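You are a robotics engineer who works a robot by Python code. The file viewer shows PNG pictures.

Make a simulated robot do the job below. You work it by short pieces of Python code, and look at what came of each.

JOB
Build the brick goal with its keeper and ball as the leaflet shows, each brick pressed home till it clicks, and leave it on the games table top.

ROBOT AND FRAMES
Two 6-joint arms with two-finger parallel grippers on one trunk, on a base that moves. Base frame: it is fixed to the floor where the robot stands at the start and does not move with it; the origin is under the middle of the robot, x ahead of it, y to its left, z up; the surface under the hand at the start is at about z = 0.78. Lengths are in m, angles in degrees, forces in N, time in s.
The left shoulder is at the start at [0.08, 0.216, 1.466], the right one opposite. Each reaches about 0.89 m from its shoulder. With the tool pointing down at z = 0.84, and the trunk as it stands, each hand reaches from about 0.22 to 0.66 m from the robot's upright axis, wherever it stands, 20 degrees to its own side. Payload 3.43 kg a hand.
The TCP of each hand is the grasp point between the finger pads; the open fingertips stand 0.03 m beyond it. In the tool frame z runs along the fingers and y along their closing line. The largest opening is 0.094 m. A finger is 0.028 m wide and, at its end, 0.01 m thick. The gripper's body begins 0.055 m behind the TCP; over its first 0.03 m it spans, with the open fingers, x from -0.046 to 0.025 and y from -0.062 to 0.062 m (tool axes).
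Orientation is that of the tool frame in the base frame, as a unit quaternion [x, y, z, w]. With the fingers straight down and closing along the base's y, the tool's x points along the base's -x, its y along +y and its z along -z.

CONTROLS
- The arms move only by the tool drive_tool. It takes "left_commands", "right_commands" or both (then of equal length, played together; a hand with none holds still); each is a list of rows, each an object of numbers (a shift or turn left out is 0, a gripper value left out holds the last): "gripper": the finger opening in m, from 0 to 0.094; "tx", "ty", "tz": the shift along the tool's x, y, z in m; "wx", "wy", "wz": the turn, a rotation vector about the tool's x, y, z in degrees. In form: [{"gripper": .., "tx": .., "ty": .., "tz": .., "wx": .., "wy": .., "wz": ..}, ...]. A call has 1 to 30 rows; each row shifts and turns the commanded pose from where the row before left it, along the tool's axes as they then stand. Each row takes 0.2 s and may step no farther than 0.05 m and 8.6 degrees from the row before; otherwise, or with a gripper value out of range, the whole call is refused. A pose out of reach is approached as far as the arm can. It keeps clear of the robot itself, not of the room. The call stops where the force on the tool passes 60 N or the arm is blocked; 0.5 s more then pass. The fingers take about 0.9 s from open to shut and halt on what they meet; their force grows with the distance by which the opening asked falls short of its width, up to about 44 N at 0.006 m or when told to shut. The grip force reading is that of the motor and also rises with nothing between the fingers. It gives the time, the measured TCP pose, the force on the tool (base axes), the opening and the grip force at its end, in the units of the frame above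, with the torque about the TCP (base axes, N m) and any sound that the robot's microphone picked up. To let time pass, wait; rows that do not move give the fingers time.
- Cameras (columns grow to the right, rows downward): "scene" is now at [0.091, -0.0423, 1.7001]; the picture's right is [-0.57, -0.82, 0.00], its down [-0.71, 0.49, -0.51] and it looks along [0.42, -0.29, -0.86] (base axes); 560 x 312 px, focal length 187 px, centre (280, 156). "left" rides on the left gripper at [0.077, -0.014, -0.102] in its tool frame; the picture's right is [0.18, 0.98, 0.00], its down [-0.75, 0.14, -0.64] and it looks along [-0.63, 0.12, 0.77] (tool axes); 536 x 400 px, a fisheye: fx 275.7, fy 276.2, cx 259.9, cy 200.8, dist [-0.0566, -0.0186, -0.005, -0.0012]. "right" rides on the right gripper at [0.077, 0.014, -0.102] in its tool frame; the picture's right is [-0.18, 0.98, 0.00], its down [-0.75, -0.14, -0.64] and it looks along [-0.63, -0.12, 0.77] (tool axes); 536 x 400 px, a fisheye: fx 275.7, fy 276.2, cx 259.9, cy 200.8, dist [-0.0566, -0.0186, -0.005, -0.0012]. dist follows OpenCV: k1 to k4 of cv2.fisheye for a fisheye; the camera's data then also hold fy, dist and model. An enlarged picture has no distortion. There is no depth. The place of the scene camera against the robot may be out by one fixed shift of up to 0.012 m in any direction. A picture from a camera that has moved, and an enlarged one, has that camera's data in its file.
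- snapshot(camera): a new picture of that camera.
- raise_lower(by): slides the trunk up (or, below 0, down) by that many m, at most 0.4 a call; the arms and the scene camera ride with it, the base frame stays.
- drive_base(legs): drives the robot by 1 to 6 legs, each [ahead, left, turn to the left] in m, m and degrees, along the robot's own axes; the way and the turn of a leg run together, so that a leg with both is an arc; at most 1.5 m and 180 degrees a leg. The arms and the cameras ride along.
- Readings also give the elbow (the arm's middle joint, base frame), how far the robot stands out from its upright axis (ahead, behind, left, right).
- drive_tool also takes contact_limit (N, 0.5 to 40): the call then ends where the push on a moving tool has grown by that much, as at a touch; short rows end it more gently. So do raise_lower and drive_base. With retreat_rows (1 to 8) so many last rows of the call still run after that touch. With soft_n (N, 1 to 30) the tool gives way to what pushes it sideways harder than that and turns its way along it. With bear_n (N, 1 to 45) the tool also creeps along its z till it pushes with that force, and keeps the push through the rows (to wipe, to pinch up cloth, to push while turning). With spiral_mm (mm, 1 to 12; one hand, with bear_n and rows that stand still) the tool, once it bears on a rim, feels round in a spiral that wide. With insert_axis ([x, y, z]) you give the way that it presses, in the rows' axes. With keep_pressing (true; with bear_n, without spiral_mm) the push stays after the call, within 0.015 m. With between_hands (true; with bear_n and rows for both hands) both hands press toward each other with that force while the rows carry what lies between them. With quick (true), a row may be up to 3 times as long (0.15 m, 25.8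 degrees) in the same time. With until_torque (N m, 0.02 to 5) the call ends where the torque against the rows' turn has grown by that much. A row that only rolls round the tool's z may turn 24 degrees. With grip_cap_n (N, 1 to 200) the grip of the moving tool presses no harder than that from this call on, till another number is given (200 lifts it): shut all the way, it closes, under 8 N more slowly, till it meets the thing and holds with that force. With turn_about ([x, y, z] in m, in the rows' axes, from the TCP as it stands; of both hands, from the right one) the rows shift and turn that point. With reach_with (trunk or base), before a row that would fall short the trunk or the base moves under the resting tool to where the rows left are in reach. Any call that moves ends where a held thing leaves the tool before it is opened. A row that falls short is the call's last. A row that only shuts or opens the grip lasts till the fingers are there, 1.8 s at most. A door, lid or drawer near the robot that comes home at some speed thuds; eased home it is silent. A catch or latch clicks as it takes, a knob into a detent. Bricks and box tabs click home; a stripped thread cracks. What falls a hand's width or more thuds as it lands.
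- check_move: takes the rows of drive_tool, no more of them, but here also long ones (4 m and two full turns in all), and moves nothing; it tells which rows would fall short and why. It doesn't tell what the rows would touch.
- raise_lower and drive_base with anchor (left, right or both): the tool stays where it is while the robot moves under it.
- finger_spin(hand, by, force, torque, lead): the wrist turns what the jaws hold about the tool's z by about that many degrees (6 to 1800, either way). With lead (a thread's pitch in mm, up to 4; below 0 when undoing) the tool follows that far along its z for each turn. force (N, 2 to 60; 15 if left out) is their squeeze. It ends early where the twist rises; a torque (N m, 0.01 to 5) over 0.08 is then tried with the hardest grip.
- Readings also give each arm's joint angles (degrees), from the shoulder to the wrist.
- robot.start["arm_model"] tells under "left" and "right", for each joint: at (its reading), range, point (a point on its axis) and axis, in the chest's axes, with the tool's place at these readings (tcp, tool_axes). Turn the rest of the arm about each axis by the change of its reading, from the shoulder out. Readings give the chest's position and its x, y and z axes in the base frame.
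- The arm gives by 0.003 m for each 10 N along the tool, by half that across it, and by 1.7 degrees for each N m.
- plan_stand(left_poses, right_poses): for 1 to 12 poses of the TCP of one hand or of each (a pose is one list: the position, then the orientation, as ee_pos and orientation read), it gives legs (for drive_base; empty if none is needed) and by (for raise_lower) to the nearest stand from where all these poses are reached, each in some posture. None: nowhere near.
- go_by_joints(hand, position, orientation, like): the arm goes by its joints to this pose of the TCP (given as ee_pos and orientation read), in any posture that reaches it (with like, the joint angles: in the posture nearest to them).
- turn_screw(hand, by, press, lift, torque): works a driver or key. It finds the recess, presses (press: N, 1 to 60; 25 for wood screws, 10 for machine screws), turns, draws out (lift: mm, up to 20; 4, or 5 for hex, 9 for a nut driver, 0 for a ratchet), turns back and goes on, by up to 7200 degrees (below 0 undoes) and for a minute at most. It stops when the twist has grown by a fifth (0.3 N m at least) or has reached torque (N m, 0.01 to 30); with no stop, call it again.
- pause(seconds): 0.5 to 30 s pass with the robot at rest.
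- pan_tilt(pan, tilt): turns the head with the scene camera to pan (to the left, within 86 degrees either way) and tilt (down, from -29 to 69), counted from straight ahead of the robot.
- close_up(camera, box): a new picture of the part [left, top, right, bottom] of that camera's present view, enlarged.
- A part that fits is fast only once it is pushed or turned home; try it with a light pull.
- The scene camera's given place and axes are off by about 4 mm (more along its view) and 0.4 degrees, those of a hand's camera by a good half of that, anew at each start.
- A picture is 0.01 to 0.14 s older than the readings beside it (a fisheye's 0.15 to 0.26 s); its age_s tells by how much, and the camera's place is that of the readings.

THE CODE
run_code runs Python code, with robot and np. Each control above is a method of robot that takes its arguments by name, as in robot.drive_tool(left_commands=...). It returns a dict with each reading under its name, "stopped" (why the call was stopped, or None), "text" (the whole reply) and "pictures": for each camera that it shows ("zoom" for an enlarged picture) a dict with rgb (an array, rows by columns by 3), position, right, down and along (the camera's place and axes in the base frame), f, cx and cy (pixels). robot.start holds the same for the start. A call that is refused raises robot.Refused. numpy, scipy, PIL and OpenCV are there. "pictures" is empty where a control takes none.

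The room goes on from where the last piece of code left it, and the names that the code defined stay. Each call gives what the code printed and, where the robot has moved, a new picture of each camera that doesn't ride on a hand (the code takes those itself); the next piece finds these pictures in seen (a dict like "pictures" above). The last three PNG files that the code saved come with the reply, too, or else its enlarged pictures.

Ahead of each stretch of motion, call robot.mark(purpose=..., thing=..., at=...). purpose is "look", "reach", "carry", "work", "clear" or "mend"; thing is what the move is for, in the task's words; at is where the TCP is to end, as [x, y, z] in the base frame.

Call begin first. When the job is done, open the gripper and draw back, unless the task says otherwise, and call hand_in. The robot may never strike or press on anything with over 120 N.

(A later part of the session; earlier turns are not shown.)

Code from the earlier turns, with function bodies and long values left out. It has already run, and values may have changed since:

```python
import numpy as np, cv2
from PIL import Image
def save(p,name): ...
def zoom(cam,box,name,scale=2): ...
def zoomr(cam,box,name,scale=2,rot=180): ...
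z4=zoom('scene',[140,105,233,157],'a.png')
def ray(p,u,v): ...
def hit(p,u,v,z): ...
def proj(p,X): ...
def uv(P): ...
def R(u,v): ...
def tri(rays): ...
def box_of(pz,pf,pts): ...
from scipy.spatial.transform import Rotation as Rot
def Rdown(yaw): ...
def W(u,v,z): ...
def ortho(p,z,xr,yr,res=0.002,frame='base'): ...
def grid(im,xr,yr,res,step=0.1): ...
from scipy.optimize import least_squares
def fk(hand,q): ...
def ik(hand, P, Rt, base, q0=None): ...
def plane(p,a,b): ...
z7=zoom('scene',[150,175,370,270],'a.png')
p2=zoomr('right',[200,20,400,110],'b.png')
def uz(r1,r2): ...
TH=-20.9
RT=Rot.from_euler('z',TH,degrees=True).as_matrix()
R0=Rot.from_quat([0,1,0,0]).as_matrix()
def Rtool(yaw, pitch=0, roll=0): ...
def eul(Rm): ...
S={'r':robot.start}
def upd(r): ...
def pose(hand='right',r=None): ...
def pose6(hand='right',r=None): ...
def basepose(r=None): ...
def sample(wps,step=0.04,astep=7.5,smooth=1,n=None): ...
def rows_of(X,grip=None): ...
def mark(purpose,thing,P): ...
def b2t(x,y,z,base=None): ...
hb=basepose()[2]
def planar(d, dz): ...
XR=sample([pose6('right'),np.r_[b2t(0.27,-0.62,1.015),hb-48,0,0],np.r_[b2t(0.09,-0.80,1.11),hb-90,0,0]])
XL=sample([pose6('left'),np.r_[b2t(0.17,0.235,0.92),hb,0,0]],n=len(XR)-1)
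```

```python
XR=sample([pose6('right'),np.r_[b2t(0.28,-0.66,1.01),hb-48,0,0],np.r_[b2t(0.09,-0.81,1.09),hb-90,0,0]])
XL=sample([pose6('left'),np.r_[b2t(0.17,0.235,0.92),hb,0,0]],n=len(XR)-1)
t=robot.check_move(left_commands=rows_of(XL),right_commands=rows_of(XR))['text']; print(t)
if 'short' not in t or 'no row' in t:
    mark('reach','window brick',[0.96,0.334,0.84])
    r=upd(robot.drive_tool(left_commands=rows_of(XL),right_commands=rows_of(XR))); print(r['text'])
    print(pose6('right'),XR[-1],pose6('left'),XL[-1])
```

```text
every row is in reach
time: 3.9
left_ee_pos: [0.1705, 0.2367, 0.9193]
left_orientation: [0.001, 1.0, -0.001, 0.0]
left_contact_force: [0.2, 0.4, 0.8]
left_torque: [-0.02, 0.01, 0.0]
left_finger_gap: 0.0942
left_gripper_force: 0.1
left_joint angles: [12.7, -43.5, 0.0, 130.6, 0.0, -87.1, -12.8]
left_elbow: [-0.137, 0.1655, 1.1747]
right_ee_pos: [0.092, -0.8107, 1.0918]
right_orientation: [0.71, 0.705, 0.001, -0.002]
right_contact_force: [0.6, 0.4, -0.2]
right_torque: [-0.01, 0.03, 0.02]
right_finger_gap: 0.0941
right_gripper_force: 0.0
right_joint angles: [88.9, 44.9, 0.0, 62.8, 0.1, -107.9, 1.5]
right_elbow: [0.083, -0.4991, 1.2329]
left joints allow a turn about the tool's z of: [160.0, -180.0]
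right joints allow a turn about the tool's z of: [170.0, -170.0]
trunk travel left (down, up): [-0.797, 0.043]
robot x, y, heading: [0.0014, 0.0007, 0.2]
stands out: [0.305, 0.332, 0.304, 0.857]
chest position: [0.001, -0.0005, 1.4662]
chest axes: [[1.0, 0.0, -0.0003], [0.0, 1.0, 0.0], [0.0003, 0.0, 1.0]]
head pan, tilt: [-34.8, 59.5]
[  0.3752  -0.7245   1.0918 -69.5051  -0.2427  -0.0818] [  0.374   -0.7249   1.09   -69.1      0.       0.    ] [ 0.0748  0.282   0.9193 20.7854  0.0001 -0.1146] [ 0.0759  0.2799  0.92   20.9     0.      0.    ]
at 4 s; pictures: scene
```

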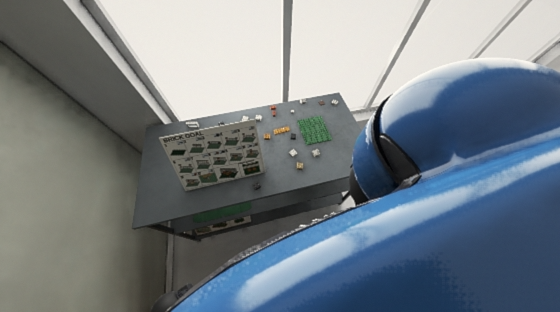

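```python
zA=zoom('scene',[158,118,268,192],'a.png',scale=2.5)
zB=zoom('scene',[245,92,375,192],'b.png',scale=2.5)
r=robot.snapshot(camera='left'); a=r['pictures']['left']; r=robot.snapshot(camera='right'); b=r['pictures']['right']
Image.fromarray(np.hstack([a['rgb'][::-1,::-1],b['rgb'][::-1,::-1]])).save('c.png')
zC=robot.close_up(camera='scene',box=[262,92,355,144])['pictures']['zoom']
zD=robot.close_up(camera='scene',box=[250,138,343,190])['pictures']['zoom']
```

```text
a.png 4.22 times; it has an f, cx and cy of its own (312, 560, 3) 789.2 562.5 160.2
b.png 3.12 times; it has an f, cx and cy of its own (312, 560, 3) 584.0 186.4 199.7
at 4 s; pictures: a.png, b.png, c.png
```

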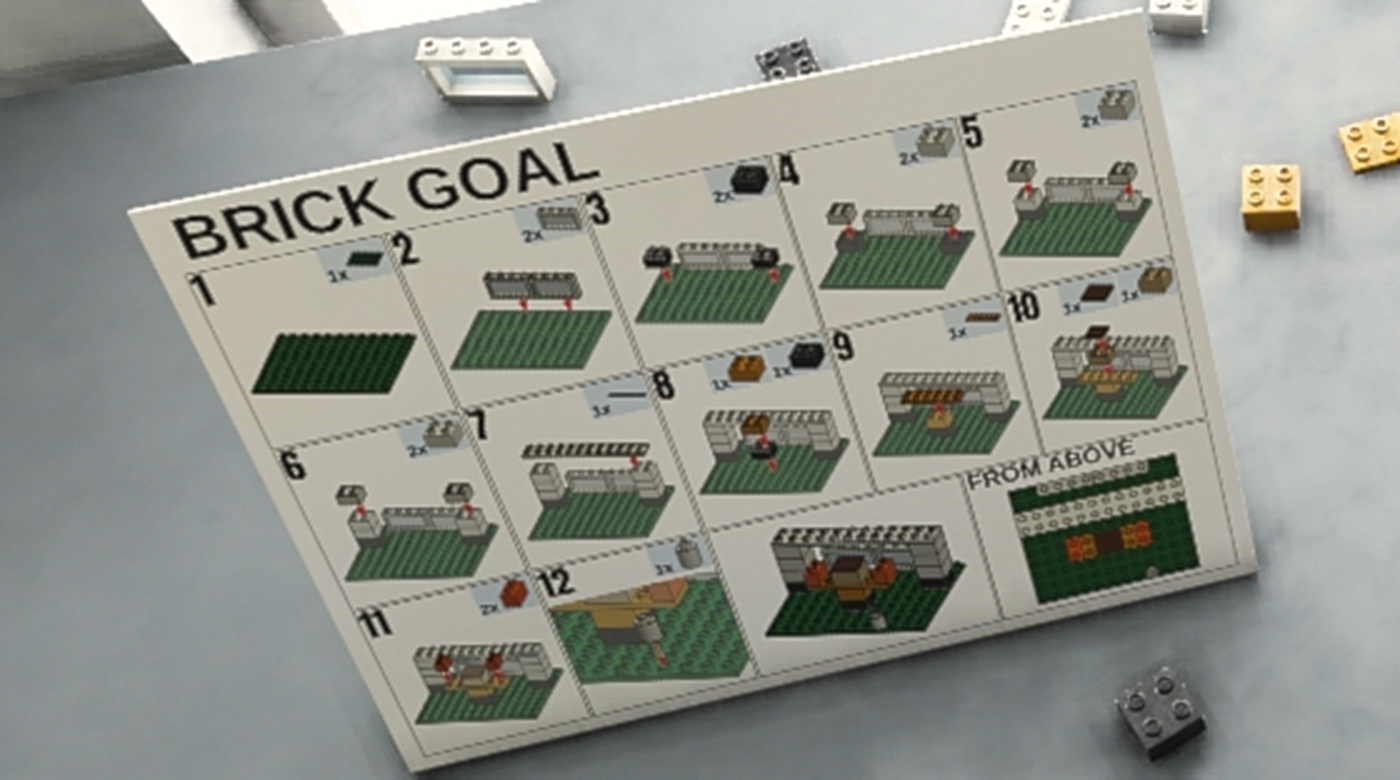

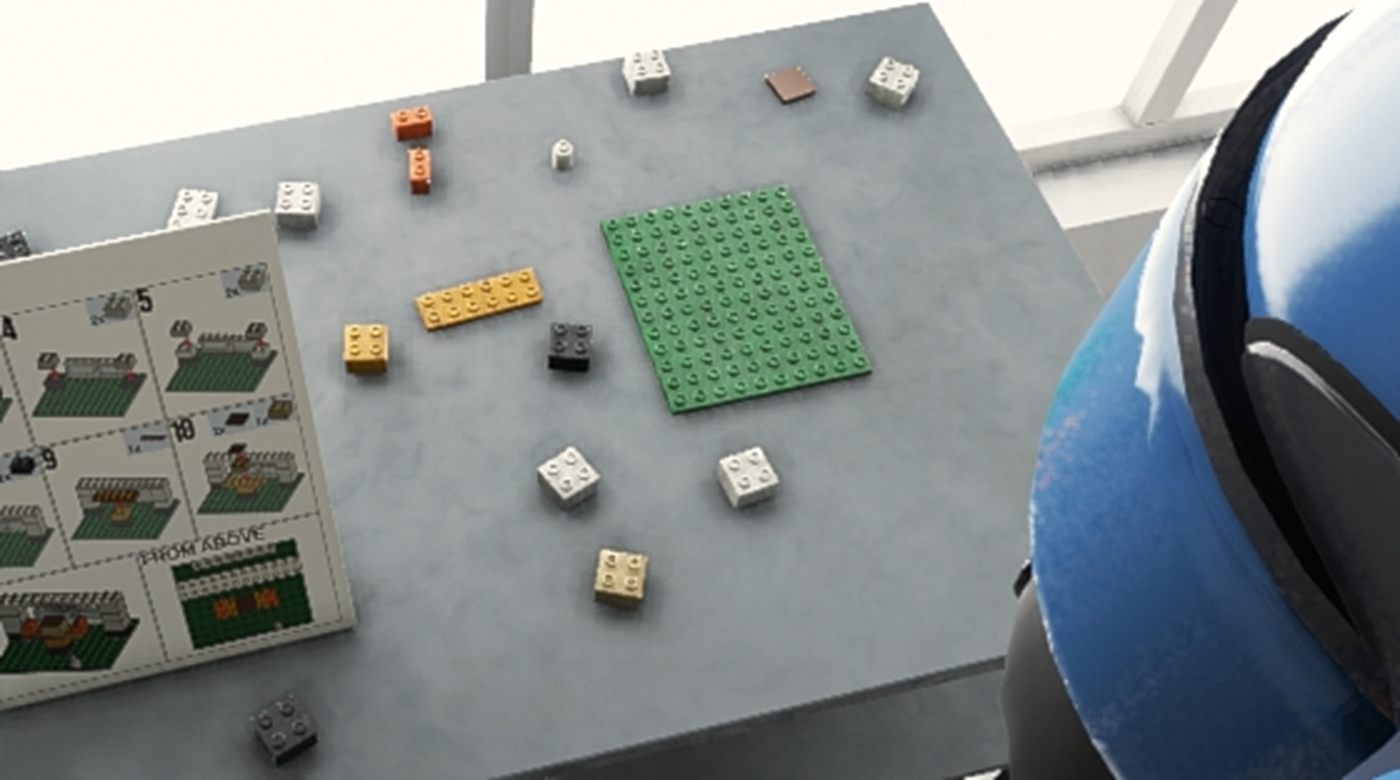

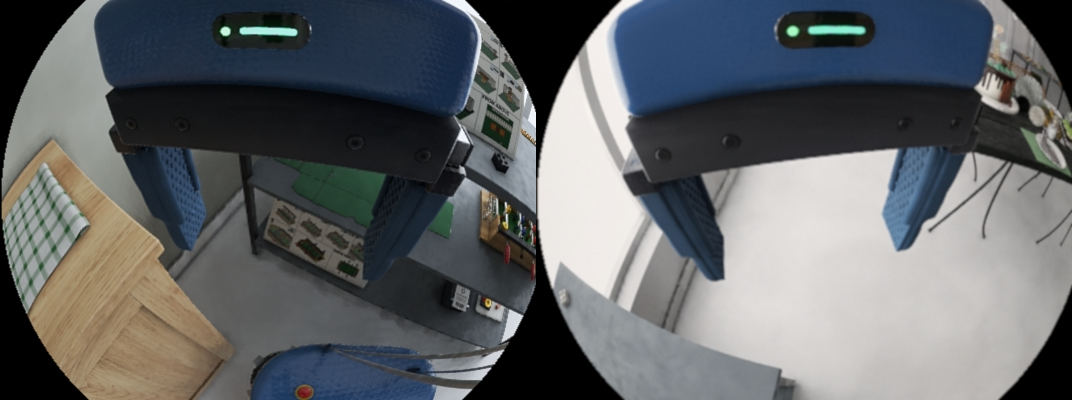

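```python
pL=a
p3=zoomr('left',[250,0,536,300],'a.png')
p4=zoomr('left',[90,0,300,110],'b.png')
z8=zoom('scene',[200,105,262,140],'c.png')
```

```text
a.png 0.45 times; it has an f, cx and cy of its own (536, 536, 3) 125.0 267.8 267.8
b.png 1.47 times; it has an f, cx and cy of its own (536, 536, 3) 404.7 458.2 608.3
c.png 8.91 times; it has an f, cx and cy of its own (312, 560, 3) 1668.6 716.8 454.6
at 4 s; pictures: a.png, b.png, c.png
```

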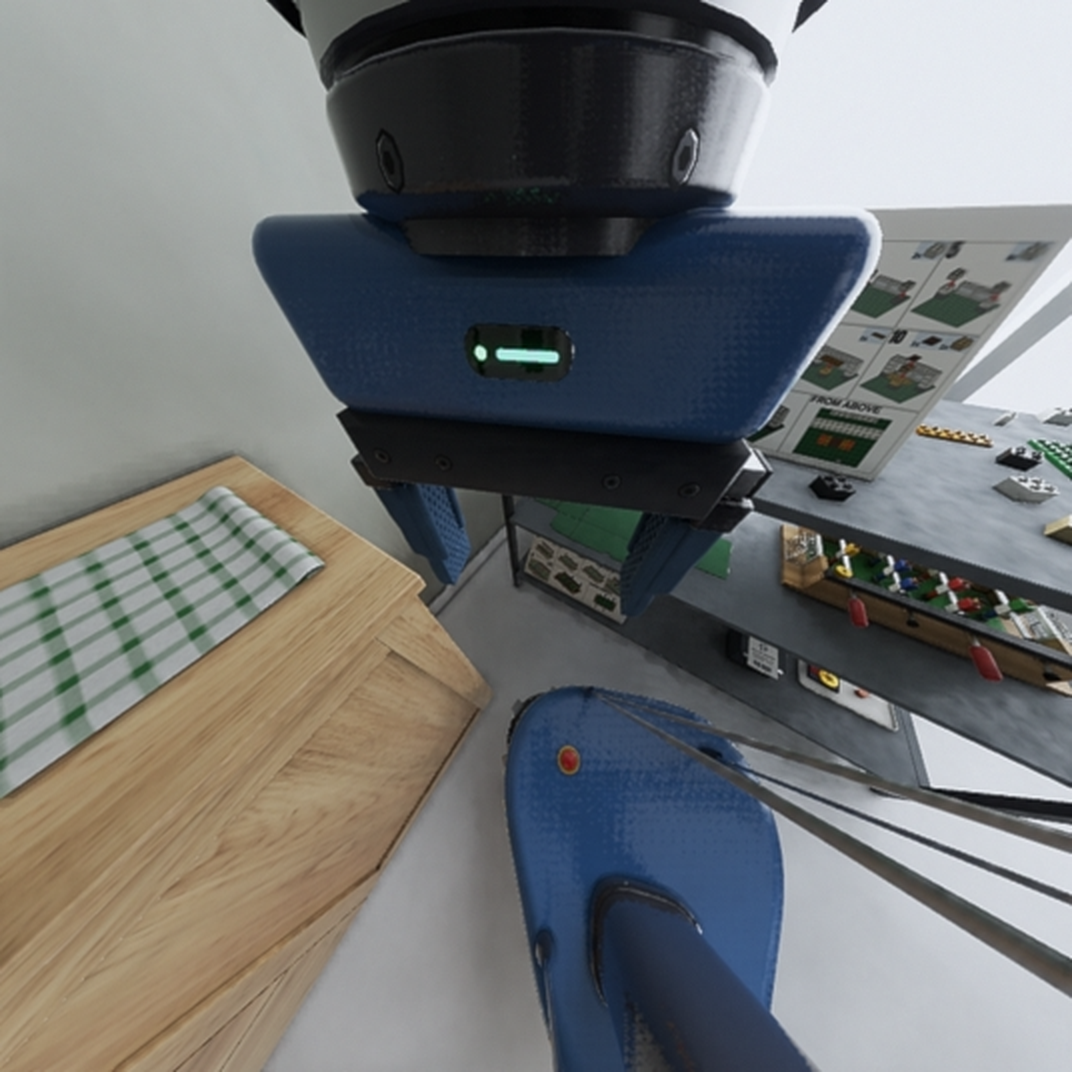

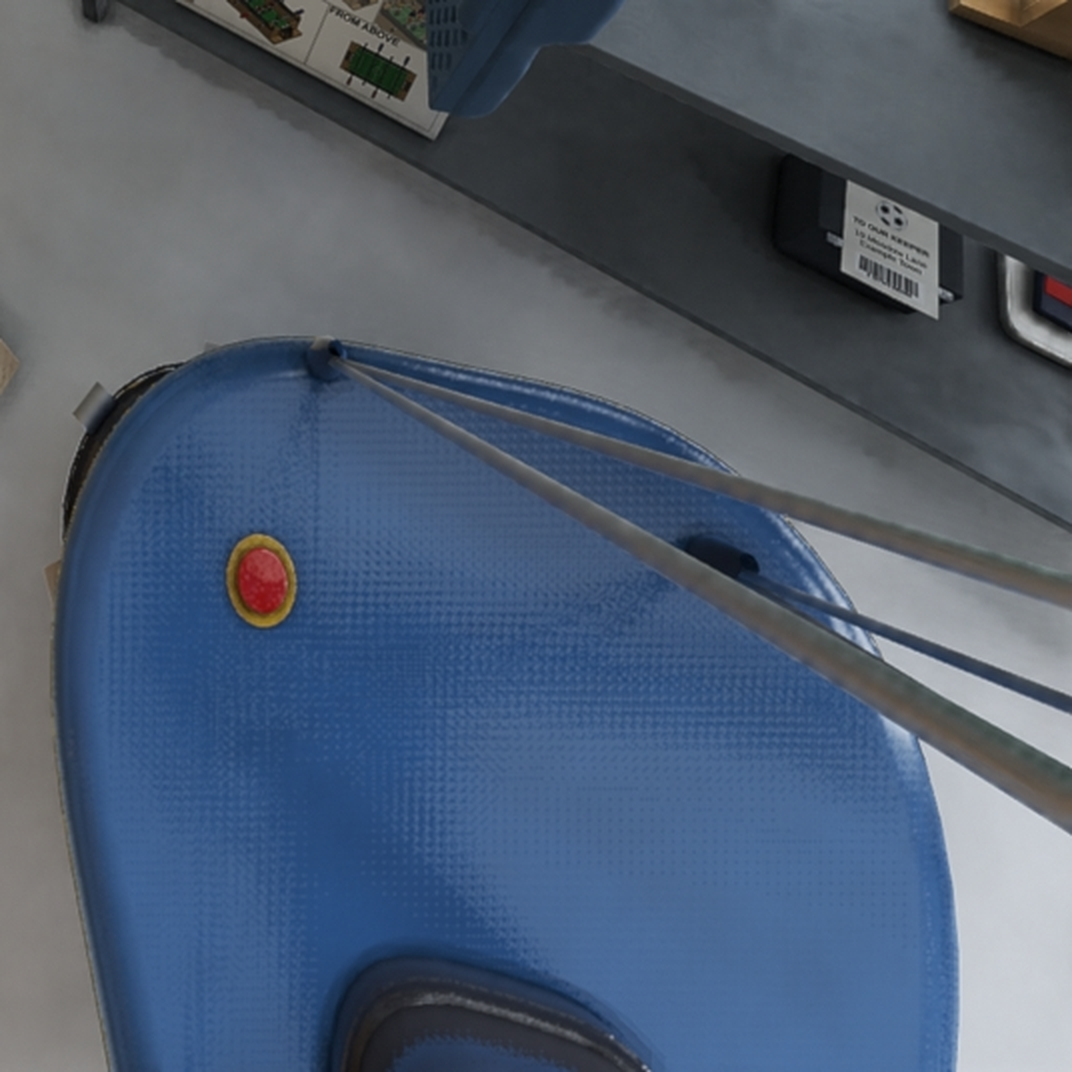

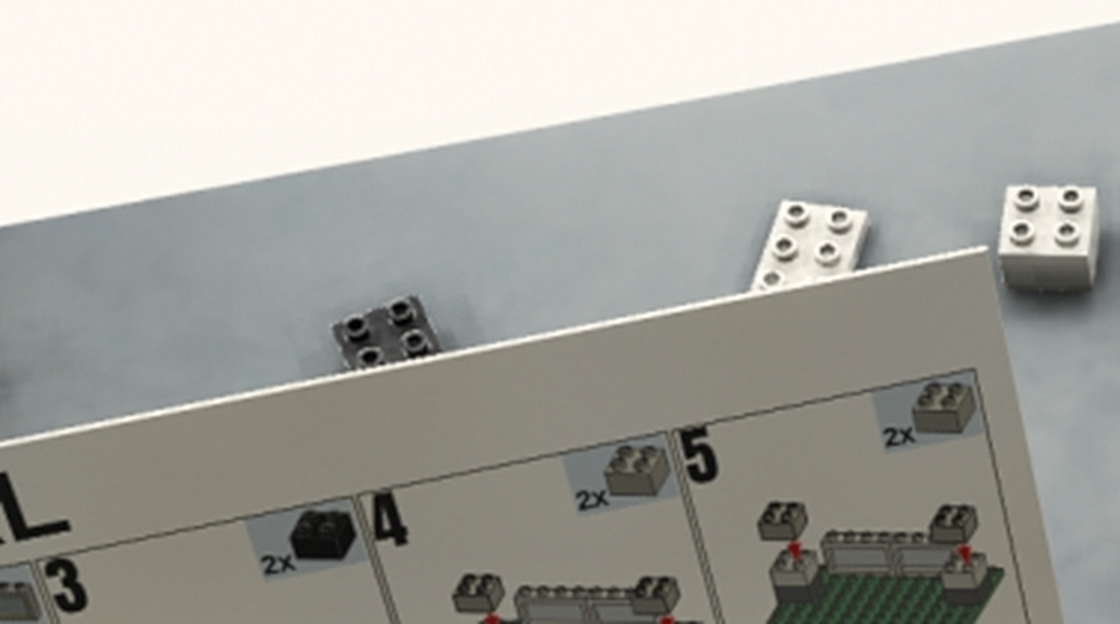

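```python
for z in (0.7,0.75,0.8): print(z,uv(hit(p3,*R(415,595),z)),uv(hit(p3,*R(424,583),z)),uv(hit(p3,*R(237,457),z)))
print(uv(hit(p3,*R(490,695),0)),uv(hit(p3,*R(378,868),0.05)),uv(hit(p3,*R(265,1070),0.0)))
print('shelf',uz(ray(z7,600/2,310/2),ray(p4,*R(700,325))),uv(hit(p4,*R(700,325),0.125)),uv(hit(p4,*R(1000,490),0.125)),uv(hit(p4,*R(300,112),0.125)))
def leg_to(u,v,h,b=None):
    b=basepose() if b is None else b
    dh=np.radians(h-b[2]); c,s=np.cos(np.radians(b[2])),np.sin(np.radians(b[2]))
    d=np.array([[c,s],[-s,c]])@np.array([u-b[0],v-b[1]])
    if abs(dh)>1e-4:
        M=np.array([[np.sin(dh),-(1-np.cos(dh))],[1-np.cos(dh),np.sin(dh)]])/dh; d=np.linalg.solve(M,d)
    return [float(d[0]),float(d[1]),float(h-b[2])]
L=leg_to(0.045,0.04,90); print(L)
r=upd(robot.drive_base(legs=[L])); print(r['text']); print(basepose(),pose6())
pR1=robot.snapshot(camera='right')['pictures']['right']; Image.fromarray(pR1['rgb'][::-1,::-1]).resize((1072,800),Image.LANCZOS).save('a.png')
```

```text
0.7 [0.0593 0.4702 0.7   ] [0.0792 0.474  0.7   ] [0.0847 1.0851 0.7   ]
0.75 [0.0516 0.4346 0.75  ] [0.0684 0.4378 0.75  ] [0.073  0.9536 0.75  ]
0.8 [0.0439 0.3989 0.8   ] [0.0575 0.4015 0.8   ] [0.0613 0.8221 0.8   ]
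[0.0415 0.4488 0.    ] [-0.3798  0.4478  0.05  ] [-0.6653  0.4355  0.    ]
shelf [0.4241 0.1122] [ 0.4183 -0.13    0.125 ] [ 0.4185 -0.3726  0.125 ] [0.4103 0.2921 0.125 ]
[0.06159120862975361, -0.014247352385899796, 69.1]
time: 7.4
left_ee_pos: [-0.0929, 0.2717, 0.9189]
left_orientation: [-0.549, 0.836, 0.0, 0.0]
left_contact_force: [-0.5, 0.0, -0.5]
left_torque: [0.0, 0.01, 0.01]
left_finger_gap: 0.0942
left_gripper_force: 0.0
left_joint angles: [12.7, -43.4, 0.0, 130.6, 0.0, -87.2, -12.7]
left_elbow: [-0.1513, -0.0372, 1.1776]
right_ee_pos: [0.8351, -0.218, 1.0914]
right_orientation: [0.205, 0.979, 0.0, -0.001]
right_contact_force: [0.4, -0.1, 0.7]
right_torque: [0.01, 0.01, 0.0]
right_finger_gap: 0.0941
right_gripper_force: 0.0
right_joint angles: [88.9, 44.8, 0.0, 63.1, 0.0, -108.0, 1.4]
right_elbow: [0.5471, -0.1023, 1.234]
trunk travel left (down, up): [-0.797, 0.043]
robot x, y, heading: [0.0549, 0.0212, 66.5]
stands out: [0.305, 0.412, 0.327, 0.857]
chest position: [0.0561, 0.0209, 1.4655]
chest axes: [[0.3974, 0.9176, 0.0004], [-0.9176, 0.3974, 0.0003], [0.0001, -0.0005, 1.0]]
head pan, tilt: [-34.8, 59.5]
[ 0.045   0.0395 87.4832  1.4655] [ 0.8579  0.0943  1.0914 -2.7534 -0.1121 -0.0235]
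at 7 s; pictures: scene, a.png
```

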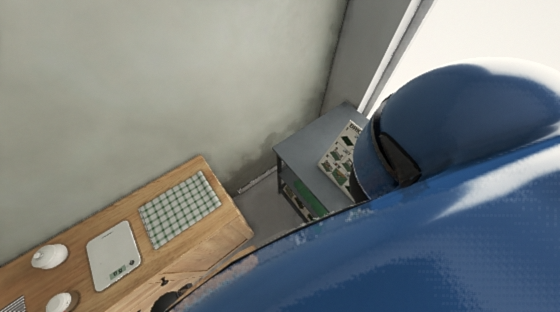

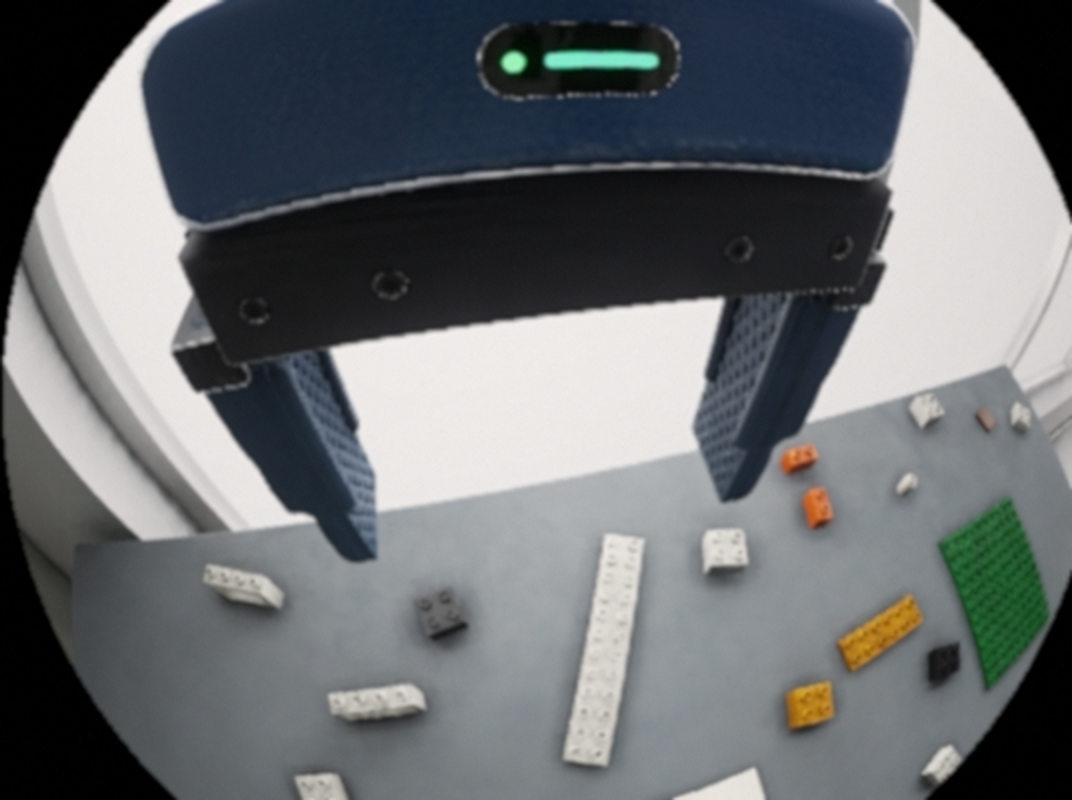

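```python
q1=zoomr('right',[150,0,460,130],'a.png')
q2=zoomr('right',[300,0,440,125],'b.png')
pL2=robot.snapshot(camera='left')['pictures']['left']
q3=zoomr('left',[100,0,420,170],'c.png')
print(q1['position'],uv(q1['position']))
```

```text
a.png 0.71 times; it has an f, cx and cy of its own (536, 536, 3) 196.6 114.2 421.5
b.png 1.69 times; it has an f, cx and cy of its own (536, 536, 3) 467.2 -68.2 669.2
c.png 0.96 times; it has an f, cx and cy of its own (536, 536, 3) 265.6 267.6 450.7
[ 0.772  -0.1734  1.1935] [0.7831 0.1134 1.1935]
at 7 s; pictures: a.png, b.png, c.png
```

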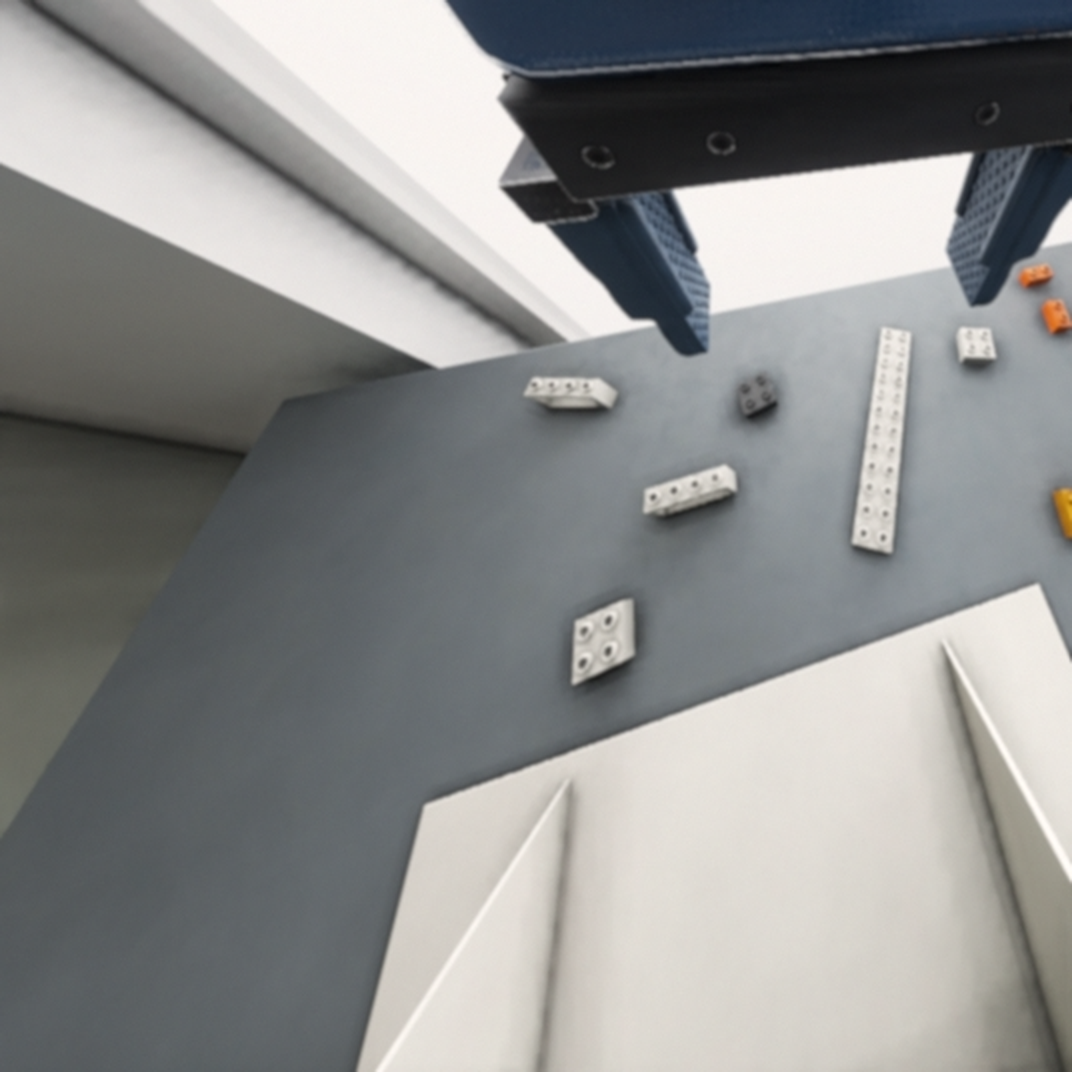

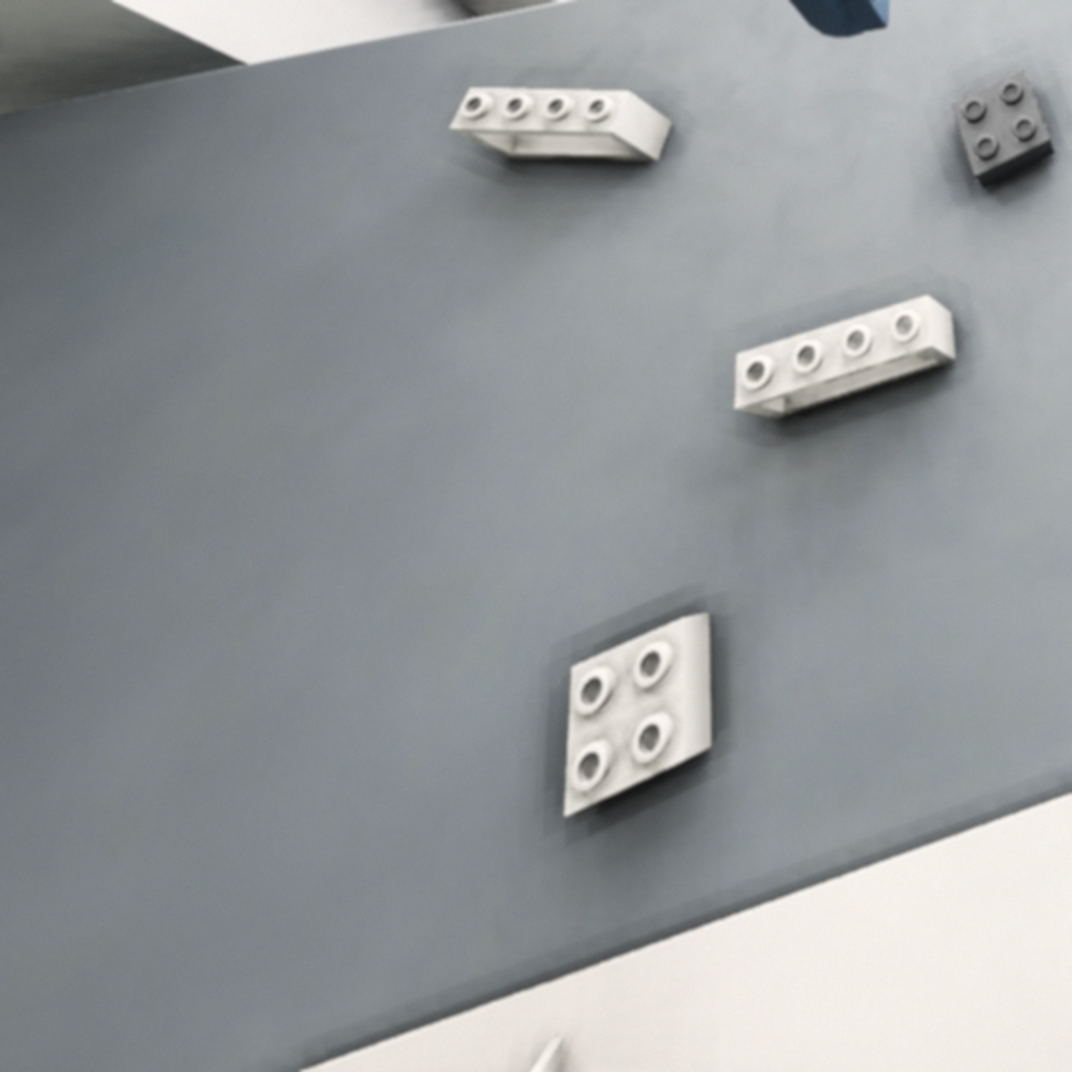

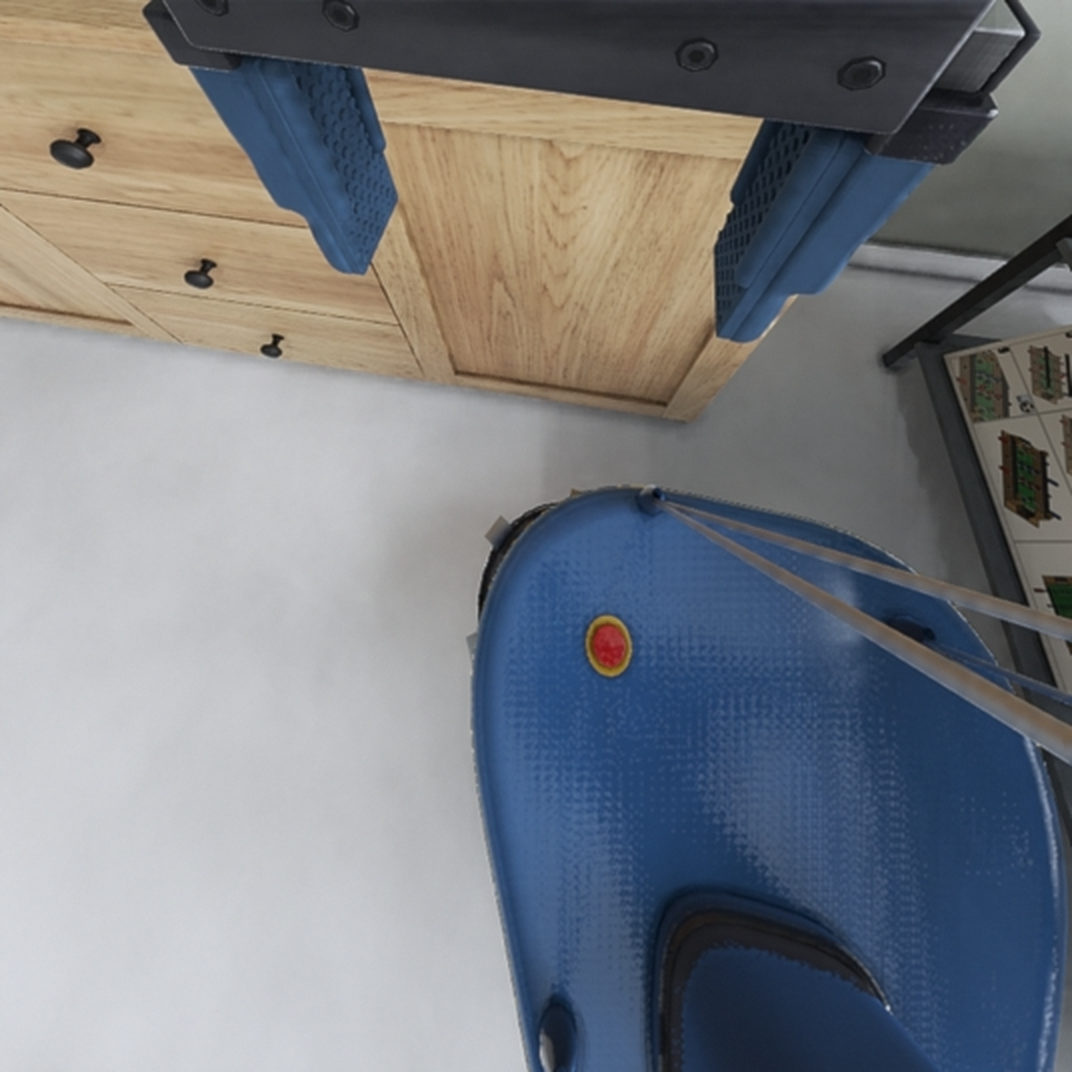

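```python
ZT=0.785
def h2(p,u,v,z): return uv(hit(p,*R(u,v),z))
for n,pts,h in (('winA',[(474,104),(515,105),(555,106),(597,106)],.043),('winB',[(756,371),(806,356),(855,340),(905,324)],.043),('w6',[(591,690),(650,664),(589,767),(649,739)],.024),('blk3',[(973,110),(1011,92),(986,147),(1023,129)],.024)):
    Q=np.array([h2(q2,u,v,ZT+h) for u,v in pts]); print(n,Q.mean(0),'\n',Q[:,:2].T,np.linalg.norm(np.diff(Q,axis=0),axis=1))
for n,pt,h in (('barN1',(851,545),.006),('barN2',(892,554),.006),('barF1',(883,328),.006),('barF2',(911,332),.006),('standL',(424,804),.003),('standR',(1039,585),.003),('gusL',(570,779),.003),('gusR',(944,638),.003)):
    print(n,h2(q1,*pt,ZT+h))
print('winA tri',uv(tri([ray(q2,*R(474,104)),ray(z4,570/2,208/2)])[0]),uv(tri([ray(q2,*R(597,106)),ray(z4,664/2,208/2)])[0]))
print('leaflet top',uv([0.6347,-0.2802,1.0441]),uv([0.7754,0.114,1.0491]))
print('cab',h2(q3,686,420,0),h2(q3,0,318,0.03))
for z in (0.1,0.15,0.2): print('base front',h2(q3,640,488,z),h2(q3,830,525,z),'side',h2(q3,1066,900,z))
```

```text
winA [0.959  0.3358 0.828 ] 
 [[0.965  0.9609 0.9569 0.9532]
 [0.3587 0.3434 0.3284 0.3128]] [0.0159 0.0155 0.016 ]
winB [0.8522 0.2244 0.828 ] 
 [[0.8512 0.8517 0.8525 0.8532]
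 [0.248  0.2324 0.2168 0.2006]] [0.0156 0.0156 0.0162]
w6 [0.7788 0.2873 0.809 ] 
 [[0.786  0.7877 0.7699 0.7717]
 [0.2962 0.2804 0.2941 0.2785]] [0.0159 0.0224 0.0156]
blk3 [0.9193 0.1668 0.809 ] 
 [[0.9252 0.9288 0.9098 0.9132]
 [0.1763 0.1608 0.1724 0.1576]] [0.016  0.0223 0.0152]
barN1 [0.7883 0.106  0.791 ]
barN2 [0.7754 0.0759 0.791 ]
barF1 [0.9607 0.0261 0.791 ]
barF2 [ 0.949  -0.0023  0.791 ]
standL [0.7301 0.3872 0.788 ]
standR [ 0.7316 -0.0281  0.788 ]
gusL [0.7193 0.3031 0.788 ]
gusR [0.7222 0.0537 0.788 ]
winA tri [0.9647 0.358  0.8269] [0.953  0.312  0.8269]
leaflet top [ 0.6929 -0.0353  1.0441] [0.6837 0.3831 1.0491]
cab [0.0539 0.449  0.    ] [-1.2883  0.4416  0.03  ]
base front [-0.0405  0.3119  0.1   ] [0.2328 0.3036 0.1   ] side [ 0.4086 -0.0042  0.1   ]
base front [-0.0476  0.3028  0.15  ] [0.2108 0.2949 0.15  ] side [0.377  0.0038 0.15  ]
base front [-0.0548  0.2936  0.2   ] [0.1888 0.2862 0.2   ] side [0.3455 0.0118 0.2   ]
at 7 s; pictures: none, as the robot has not moved
```

```python
src=r'''
from scipy.ndimage import map_coordinates, gaussian_filter
from scipy.optimize import minimize
PI=0.016; G=dict(ro=0.0048,ri=0.0031,hs=0.0045,gap=0.0001)
CAL=dict(t=np.zeros(3),w=np.zeros(3))   # camera correction: shift (tool axes), turn (camera axes)
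def totable(p,r=None):
    q=dict(p); q['Rc0']=RT.T@np.stack([p['right'],p['down'],p['along']],1); q['o0']=RT.T@np.array(p['position'])
    uu,_,vt=np.linalg.svd(q['Rc0']); q['Rc0']=uu@vt
    return q
def cam(q,cal=None):
    if 'tool' not in q: return q['o0'],q['Rc0']
    cal=cal or CAL
    return q['o0']+q['tool'][1]@cal['t'], q['Rc0']@Rot.from_rotvec(cal['w']).as_matrix()
def pj(q,X,cal=None):
    o,Rc=cam(q,cal); c=(np.atleast_2d(X)-o)@Rc
    return np.stack([q['f']*c[:,0]/c[:,2]+q['cx']-0.5,q['f']*c[:,1]/c[:,2]+q['cy']-0.5],1)
RCT=None
def shot(P,size,camera='right'):
    full=robot.snapshot(camera=camera)['pictures'][camera] if S.get('full_t')!=(camera,S['r']['time']) else S['full']
    S['full']=full; S['full_t']=(camera,S['r']['time'])
    Pb=RT@np.array(P[:3]); c=proj(full,Pb)[0]; dist=np.linalg.norm(Pb-full['position']); h=max(size/2/dist*full['f'],12)
    Hh,Ww=full['rgb'].shape[:2]
    box=[max(0,c[0]-h),max(0,c[1]-h),min(Ww,c[0]+h),min(Hh,c[1]+h)]
    if box[3]-box[1]<12: box[1],box[3]=(0,12) if c[1]<100 else (Hh-12,Hh)
    if box[2]-box[0]<12: box[0],box[2]=(0,12) if c[0]<100 else (Ww-12,Ww)
    q=totable(robot.close_up(camera=camera,box=[int(round(x)) for x in box])['pictures']['zoom'])
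    if camera!='scene':
        q['tool']=pose(camera); q['gap']=S['r'][camera+'_finger_gap']
    return q
class Part:
    def __init__(s,name,nx,ny,h,pose,studs=True,rnd=False):
        s.name=name;s.nx=nx;s.ny=ny;s.h=h;s.studs=studs;s.rnd=rnd
        s.P=np.array(pose[:3],float); s.R=Rot.from_euler('z',pose[3],degrees=True).as_matrix()
    @property
    def half(s): return np.array([s.nx*PI/2-G['gap'],s.ny*PI/2-G['gap']])
    def sc(s): return np.array([[(i-(s.nx-1)/2)*PI,(j-(s.ny-1)/2)*PI] for i in range(s.nx) for j in range(s.ny)]) if s.studs else np.zeros((0,2))
    def ypr(s): return Rot.from_matrix(s.R).as_euler('ZYX',degrees=True)
    def __repr__(s): return '%s %s ypr %s'%(s.name,np.round(s.P*1000,2),np.round(s.ypr(),2))
    def edges(s,o,ds=0.0015,box=True):
        ol=s.R.T@(o-s.P); a,b=s.half; h=s.h; X=[];T=[];K=[]
        if box and not s.rnd:
            vis={('x',1):ol[0]>a,('x',-1):ol[0]<-a,('y',1):ol[1]>b,('y',-1):ol[1]<-b}
            def seg(p,q,k):
                p=np.array(p);q=np.array(q);L=np.linalg.norm(q-p);n=max(2,int((L-0.002)/ds))
                t=np.linspace(0.001/L,1-0.001/L,n); X.append(p+t[:,None]*(q-p)); T.append(np.tile((q-p)/L,(n,1))); K.extend([k]*n)
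            for sg in (1,-1):
                seg((sg*a,-b,h),(sg*a,b,h),0); seg((-a,sg*b,h),(a,sg*b,h),0)
                if vis[('x',sg)]: seg((sg*a,-b,0),(sg*a,b,0),1)
                if vis[('y',sg)]: seg((-a,sg*b,0),(a,sg*b,0),1)
                for s2 in (1,-1):
                    if vis[('x',sg)] or vis[('y',s2)]: seg((sg*a,s2*b,0),(sg*a,s2*b,h),2)
        def circ(c,r,z,k,mask=None):
            an=np.linspace(0,2*np.pi,max(12,int(2*np.pi*r/ds)),endpoint=False); e=np.stack([np.cos(an),np.sin(an),0*an],1)
            if mask is not None: e=e[(e[:,:2]@mask)>0.1]
            X.append(np.array([c[0],c[1],z])+r*e); T.append(np.stack([-e[:,1],e[:,0],0*e[:,0]],1)); K.extend([k]*len(e))
        if s.rnd and box:
            m=ol[:2]/np.linalg.norm(ol[:2]); circ((0,0),a,h,0); circ((0,0),a,0,1,m)
            for sg in (1,-1):
                n=8; X.append(np.stack([np.full(n,-sg*m[1]*a),np.full(n,sg*m[0]*a),np.linspace(0.002,h-0.002,n)],1)); T.append(np.tile([0,0,1.],(n,1))); K.extend([2]*n)
        for c in s.sc():
            circ(c,G['ro'],h+G['hs'],3); circ(c,G['ri'],h+G['hs'],4)
        return np.vstack(X),np.vstack(T),np.array(K)
def hits_box(o,X,P,Rm,lo,hi,eps=0.0003):
    ol=Rm.T@(o-P); Xl=(X-P)@Rm; d=ol-Xl; L=np.linalg.norm(d,axis=1,keepdims=True); d=d/L
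    with np.errstate(divide='ignore',invalid='ignore'):
        t1=(lo-Xl)/d; t2=(hi-Xl)/d
    tn=np.nanmax(np.minimum(t1,t2),1); tf=np.nanmin(np.maximum(t1,t2),1)
    return (tf>np.maximum(tn,0)+eps)&(tn<L[:,0])
def hits_part(o,X,pt,m=0.0,own=False):
    a,b=pt.half
    occ=np.zeros(len(X),bool) if own else hits_box(o,X,pt.P,pt.R,np.array([-a-m,-b-m,-m]),np.array([a+m,b+m,pt.h+m]))
    sc=pt.sc()
    if len(sc):
        ol=pt.R.T@(o-pt.P); Xl=(X-pt.P)@pt.R; d=ol-Xl
        sel=np.where(Xl[:,2]<pt.h+G['hs']-0.0005)[0]
        if len(sel):
            from scipy.spatial import cKDTree
            tr=cKDTree(sc)
            for zz in np.linspace(pt.h+0.0005,pt.h+G['hs'],4):
                t=(zz-Xl[sel,2])/d[sel,2]; Q=Xl[sel,:2]+t[:,None]*d[sel,:2]
                occ[sel]|=(t>0)&(tr.query(Q)[0]<G['ro']+0.0006)
    return occ
def hand_boxes(gap):
    B=[(np.array([-0.047,-0.064,-0.12]),np.array([0.027,0.064,-0.053]))]
    for sg in (1,-1):
        for (z0,z1,t,w) in ((0.012,0.0315,0.0125,0.0155),(-0.055,0.012,0.022,0.0175)):
            ys=sorted([sg*(gap/2-0.0005),sg*(gap/2+t)]); B.append((np.array([-w,ys[0],z0]),np.array([w,ys[1],z1])))
    return B
def visible(q,pt,others=(),ds=0.0015,box=True):
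    o,_=cam(q); Xl,Tl,K=pt.edges(o,ds,box); X=Xl@pt.R.T+pt.P
    x=pj(q,X); Hh,Ww=q['rgb'].shape[:2]; ok=(x[:,0]>6)&(x[:,0]<Ww-7)&(x[:,1]>6)&(x[:,1]<Hh-7)
    Xl,Tl,K,X=Xl[ok],Tl[ok],K[ok],X[ok]
    if not len(X): return Xl,Tl,K
    occ=hits_part(o,X,pt,own=True)
    for ot in others:
        if ot is not pt: occ|=hits_part(o,X,ot,0.0008 if abs(ot.P[2]+ot.h-pt.P[2])>0.002 or True and ot.P[2]>pt.P[2] else -0.0003)
    if 'tool' in q:
        for lo,hi in hand_boxes(q['gap']): occ|=hits_box(o,X,q['tool'][0],q['tool'][1],lo,hi)
    return Xl[~occ],Tl[~occ],K[~occ]
def grads(q,sig):
    key=('g',sig)
    if key not in q:
        I=np.sqrt(q['rgb'].astype(np.float32)+4)*12
        I=cv2.GaussianBlur(I,(0,0),sig); q[key]=(cv2.Sobel(I,cv2.CV_32F,1,0)/8,cv2.Sobel(I,cv2.CV_32F,0,1)/8)
    return q[key]
def samp(Im,x):
    sh=x.shape[:-1]; x=x.reshape(-1,2).astype(np.float32); n=len(x); m=int(np.ceil(n/1000))*1000
    xx=np.zeros((m,2),np.float32); xx[:n]=x; xx=xx.reshape(-1,1000,2)
    return cv2.remap(Im,xx[...,0].copy(),xx[...,1].copy(),cv2.INTER_LINEAR).reshape(m,-1)[:n].reshape(sh+(-1,))
def gmag(q,x,n,sig):
    gx,gy=grads(q,sig); return np.linalg.norm(samp(gx,x)*n[...,:1]+samp(gy,x)*n[...,1:],axis=-1)
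def normals(q,X,T):
    x=pj(q,X); t=pj(q,X+T*1e-4)-x; t/=np.linalg.norm(t,axis=1,keepdims=True)+1e-12; return x,np.stack([-t[:,1],t[:,0]],1)
def pxmm(q,pt): o,Rc=cam(q); return q['f']/((pt.P+[0,0,pt.h]-o)@Rc[:,2])/1000
def coarse(q,pt,others=(),rng=0.006,arng=4,box=True):
    Xl,Tl,K=visible(q,pt,others,0.002,box); k=pxmm(q,pt); sig=round(max(1.0,0.3*k),1); best=(-1,)
    st=max(1.0,0.4*k)
    for da in (np.arange(-arng,arng+.1,max(arng/4,0.25)) if arng else [0]):
        Rm=Rot.from_euler('z',da,degrees=True).as_matrix()@pt.R
        x,n=normals(q,Xl@Rm.T+pt.P,Tl@Rm.T); g=np.arange(-rng,rng+1e-9,st/k/1000)
        c=(Xl@Rm.T+pt.P); Ju=(pj(q,c+[1e-3,0,0])-x)*1e3; Jv=(pj(q,c+[0,1e-3,0])-x)*1e3
        for du in g:
            xs=x[None]+du*Ju[None]+g[:,None,None]*Jv[None]
            sc=np.sqrt(gmag(q,xs,np.broadcast_to(n,xs.shape),sig)).mean(1); j=sc.argmax()
            if sc[j]>best[0]: best=(sc[j],du,g[j],Rm)
    pt.P=pt.P+[best[1],best[2],0]; pt.R=best[3]; return best[0]
def matches(q,pt,others,rmm,box=True,kinds=None):
    Xl,Tl,K=visible(q,pt,others,0.001,box)
    if kinds is not None: m=np.isin(K,kinds); Xl,Tl,K=Xl[m],Tl[m],K[m]
    if not len(Xl): return None
    k=pxmm(q,pt); x,n=normals(q,Xl@pt.R.T+pt.P,Tl@pt.R.T); r=max(2.0,rmm*k); off=np.linspace(-r,r,21)
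    xs=x[:,None]+off[None,:,None]*n[:,None]; g=gmag(q,xs,np.broadcast_to(n[:,None],xs.shape),1.0 if k<5 else 1.4)
    j=g.argmax(1); ok=(j>0)&(j<20); jj=np.clip(j,1,19); i=np.arange(len(j)); a,b,c=g[i,jj-1],g[i,jj],g[i,jj+1]
    d=off[jj]+(off[1]-off[0])*0.5*(a-c)/np.minimum(a-2*b+c,-1e-6); w=np.clip((b-0.6)/4,0,1); ok&=w>0
    return dict(q=q,Xl=Xl[ok],K=K[ok],n=n[ok],x=(x+d[:,None]*n)[ok],w=np.sqrt(w[ok]),k=k,tot=len(K),pt=pt)
def fit(qs,pt,others=(),free='uvy',rs=(1.0,0.7,0.55,0.5),box=True,kinds=None,verbose=True,prior=None):
    if isinstance(qs,dict): qs=[qs]
    ix=['uvzrpy'.index(c) for c in free]
    for rmm in rs:
        Ms=[m for m in (matches(q,pt,others,rmm,box,kinds) for q in qs) if m]; c0=pt.P+pt.R@[0,0,pt.h]; Rs=pt.R.copy()
        def app(x):
            d=np.zeros(6); d[ix]=x[:len(ix)]; Rm=Rot.from_rotvec(np.radians(d[3:])).as_matrix()@Rs; return c0+d[:3]/1000-Rm@[0,0,pt.h],Rm
        def res(x):
            P,Rm=app(x); return np.concatenate([((pj(m['q'],m['Xl']@Rm.T+P)-m['x'])*m['n']).sum(1)/m['k']*m['w'] for m in Ms])
        s=least_squares(res,np.zeros(len(ix)),loss='cauchy',f_scale=0.15,diff_step=None,x_scale=1.0); pt.P,pt.R=app(s.x)
    if verbose: print(pt,'n %d/%d med %.2f mm'%(len(s.fun),sum(m['tot'] for m in Ms),np.median(np.abs(s.fun))))
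    return Ms
def overlay(q,parts,others=(),scale=2,rot=True):
    im=cv2.resize(q['rgb'],None,fx=scale,fy=scale,interpolation=cv2.INTER_CUBIC)
    for pt,col in zip(parts,[(255,0,0),(255,0,255),(0,120,255),(255,255,0)]*9):
        Xl,Tl,K=visible(q,pt,list(others)+list(parts),0.0012)
        if len(Xl):
            for x in (pj(q,Xl@pt.R.T+pt.P)+0.5)*scale-0.5: cv2.circle(im,(int(round(x[0])),int(round(x[1]))),1,col,-1)
    return np.ascontiguousarray(im[::-1,::-1]) if rot and 'tool' in q else im
def show(ims,name='a.png'):
    h=max(i.shape[0] for i in ims); Image.fromarray(np.hstack([np.pad(i,((0,h-i.shape[0]),(0,0),(0,0))) for i in ims])).save(name)
'''
open('lib.py','w').write(src); exec(src)
HB=0.0192; HP=0.0064
PT=dict(winA=Part('winA',1,4,2*HB,[0.959,0.3358,ZT,-14.4]),winB=Part('winB',1,4,2*HB,[0.8522,0.2244,ZT,2.4]),w6=Part('w6',2,2,HB,[0.7788,0.2873,ZT,7]),
 blk3=Part('blk3',2,2,HB,[0.9193,0.1668,ZT,13]),bar=Part('bar',12,2,HP,[0.868,0.0515,ZT,-24.5]))
Q1={}
for n,sz in (('winA',0.1),('winB',0.1),('blk3',0.07),('w6',0.07),('bar',0.22)):
    pt=PT[n]; q=shot(pt.P+[0,0,pt.h/2],sz); Q1[n]=q; coarse(q,pt,rng=0.004,arng=3); fit(q,pt)
show([overlay(Q1[n],[PT[n]],scale=1.5) for n in ('winA','winB')],'a.png')
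show([overlay(Q1[n],[PT[n]],scale=1.5) for n in ('blk3','bar')],'b.png')
Hm=cv2.getPerspectiveTransform(np.float32([(251,72),(960,392),(647,760),(35,433)]),np.float32([(-.5,-.5),(11.5,-.5),(11.5,9.5),(-.5,9.5)]))
print(cv2.perspectiveTransform(np.float32([[(465,642),(373,152),(783,340),(219,180),(810,516),(302,368),(278,402),(573,502),(546,540),(355,394),(491,511)]]),Hm)[0].round(2).tolist())
```

```text
winA [958.93 335.82 785.  ] ypr [-15.04   0.     0.  ] n 365/520 med 0.16 mm
winB [851.81 224.07 785.  ] ypr [1.44 0.   0.  ] n 326/526 med 0.15 mm
blk3 [918.17 165.66 785.  ] ypr [12.6  0.   0. ] n 257/421 med 0.11 mm
w6 [778.9  287.24 785.  ] ypr [6.62 0.   0.  ] n 278/417 med 0.12 mm
bar [867.23  51.84 785.  ] ypr [-24.37   0.     0.  ] n 1325/1842 med 0.22 mm
[[7.980000019073486, 9.0600004196167], [2.0, -0.019999999552965164], [9.020000457763672, 0.009999999776482582], [-0.0, 1.9700000286102295], [10.989999771118164, 3.0299999713897705], [3.0, 5.03000020980835], [2.9800000190734863, 6.010000228881836], [7.989999771118164, 5.010000228881836], [8.010000228881836, 6.050000190734863], [4.010000228881836, 5.03000020980835], [7.010000228881836, 6.03000020980835]]
at 7 s; pictures: a.png, b.png
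```

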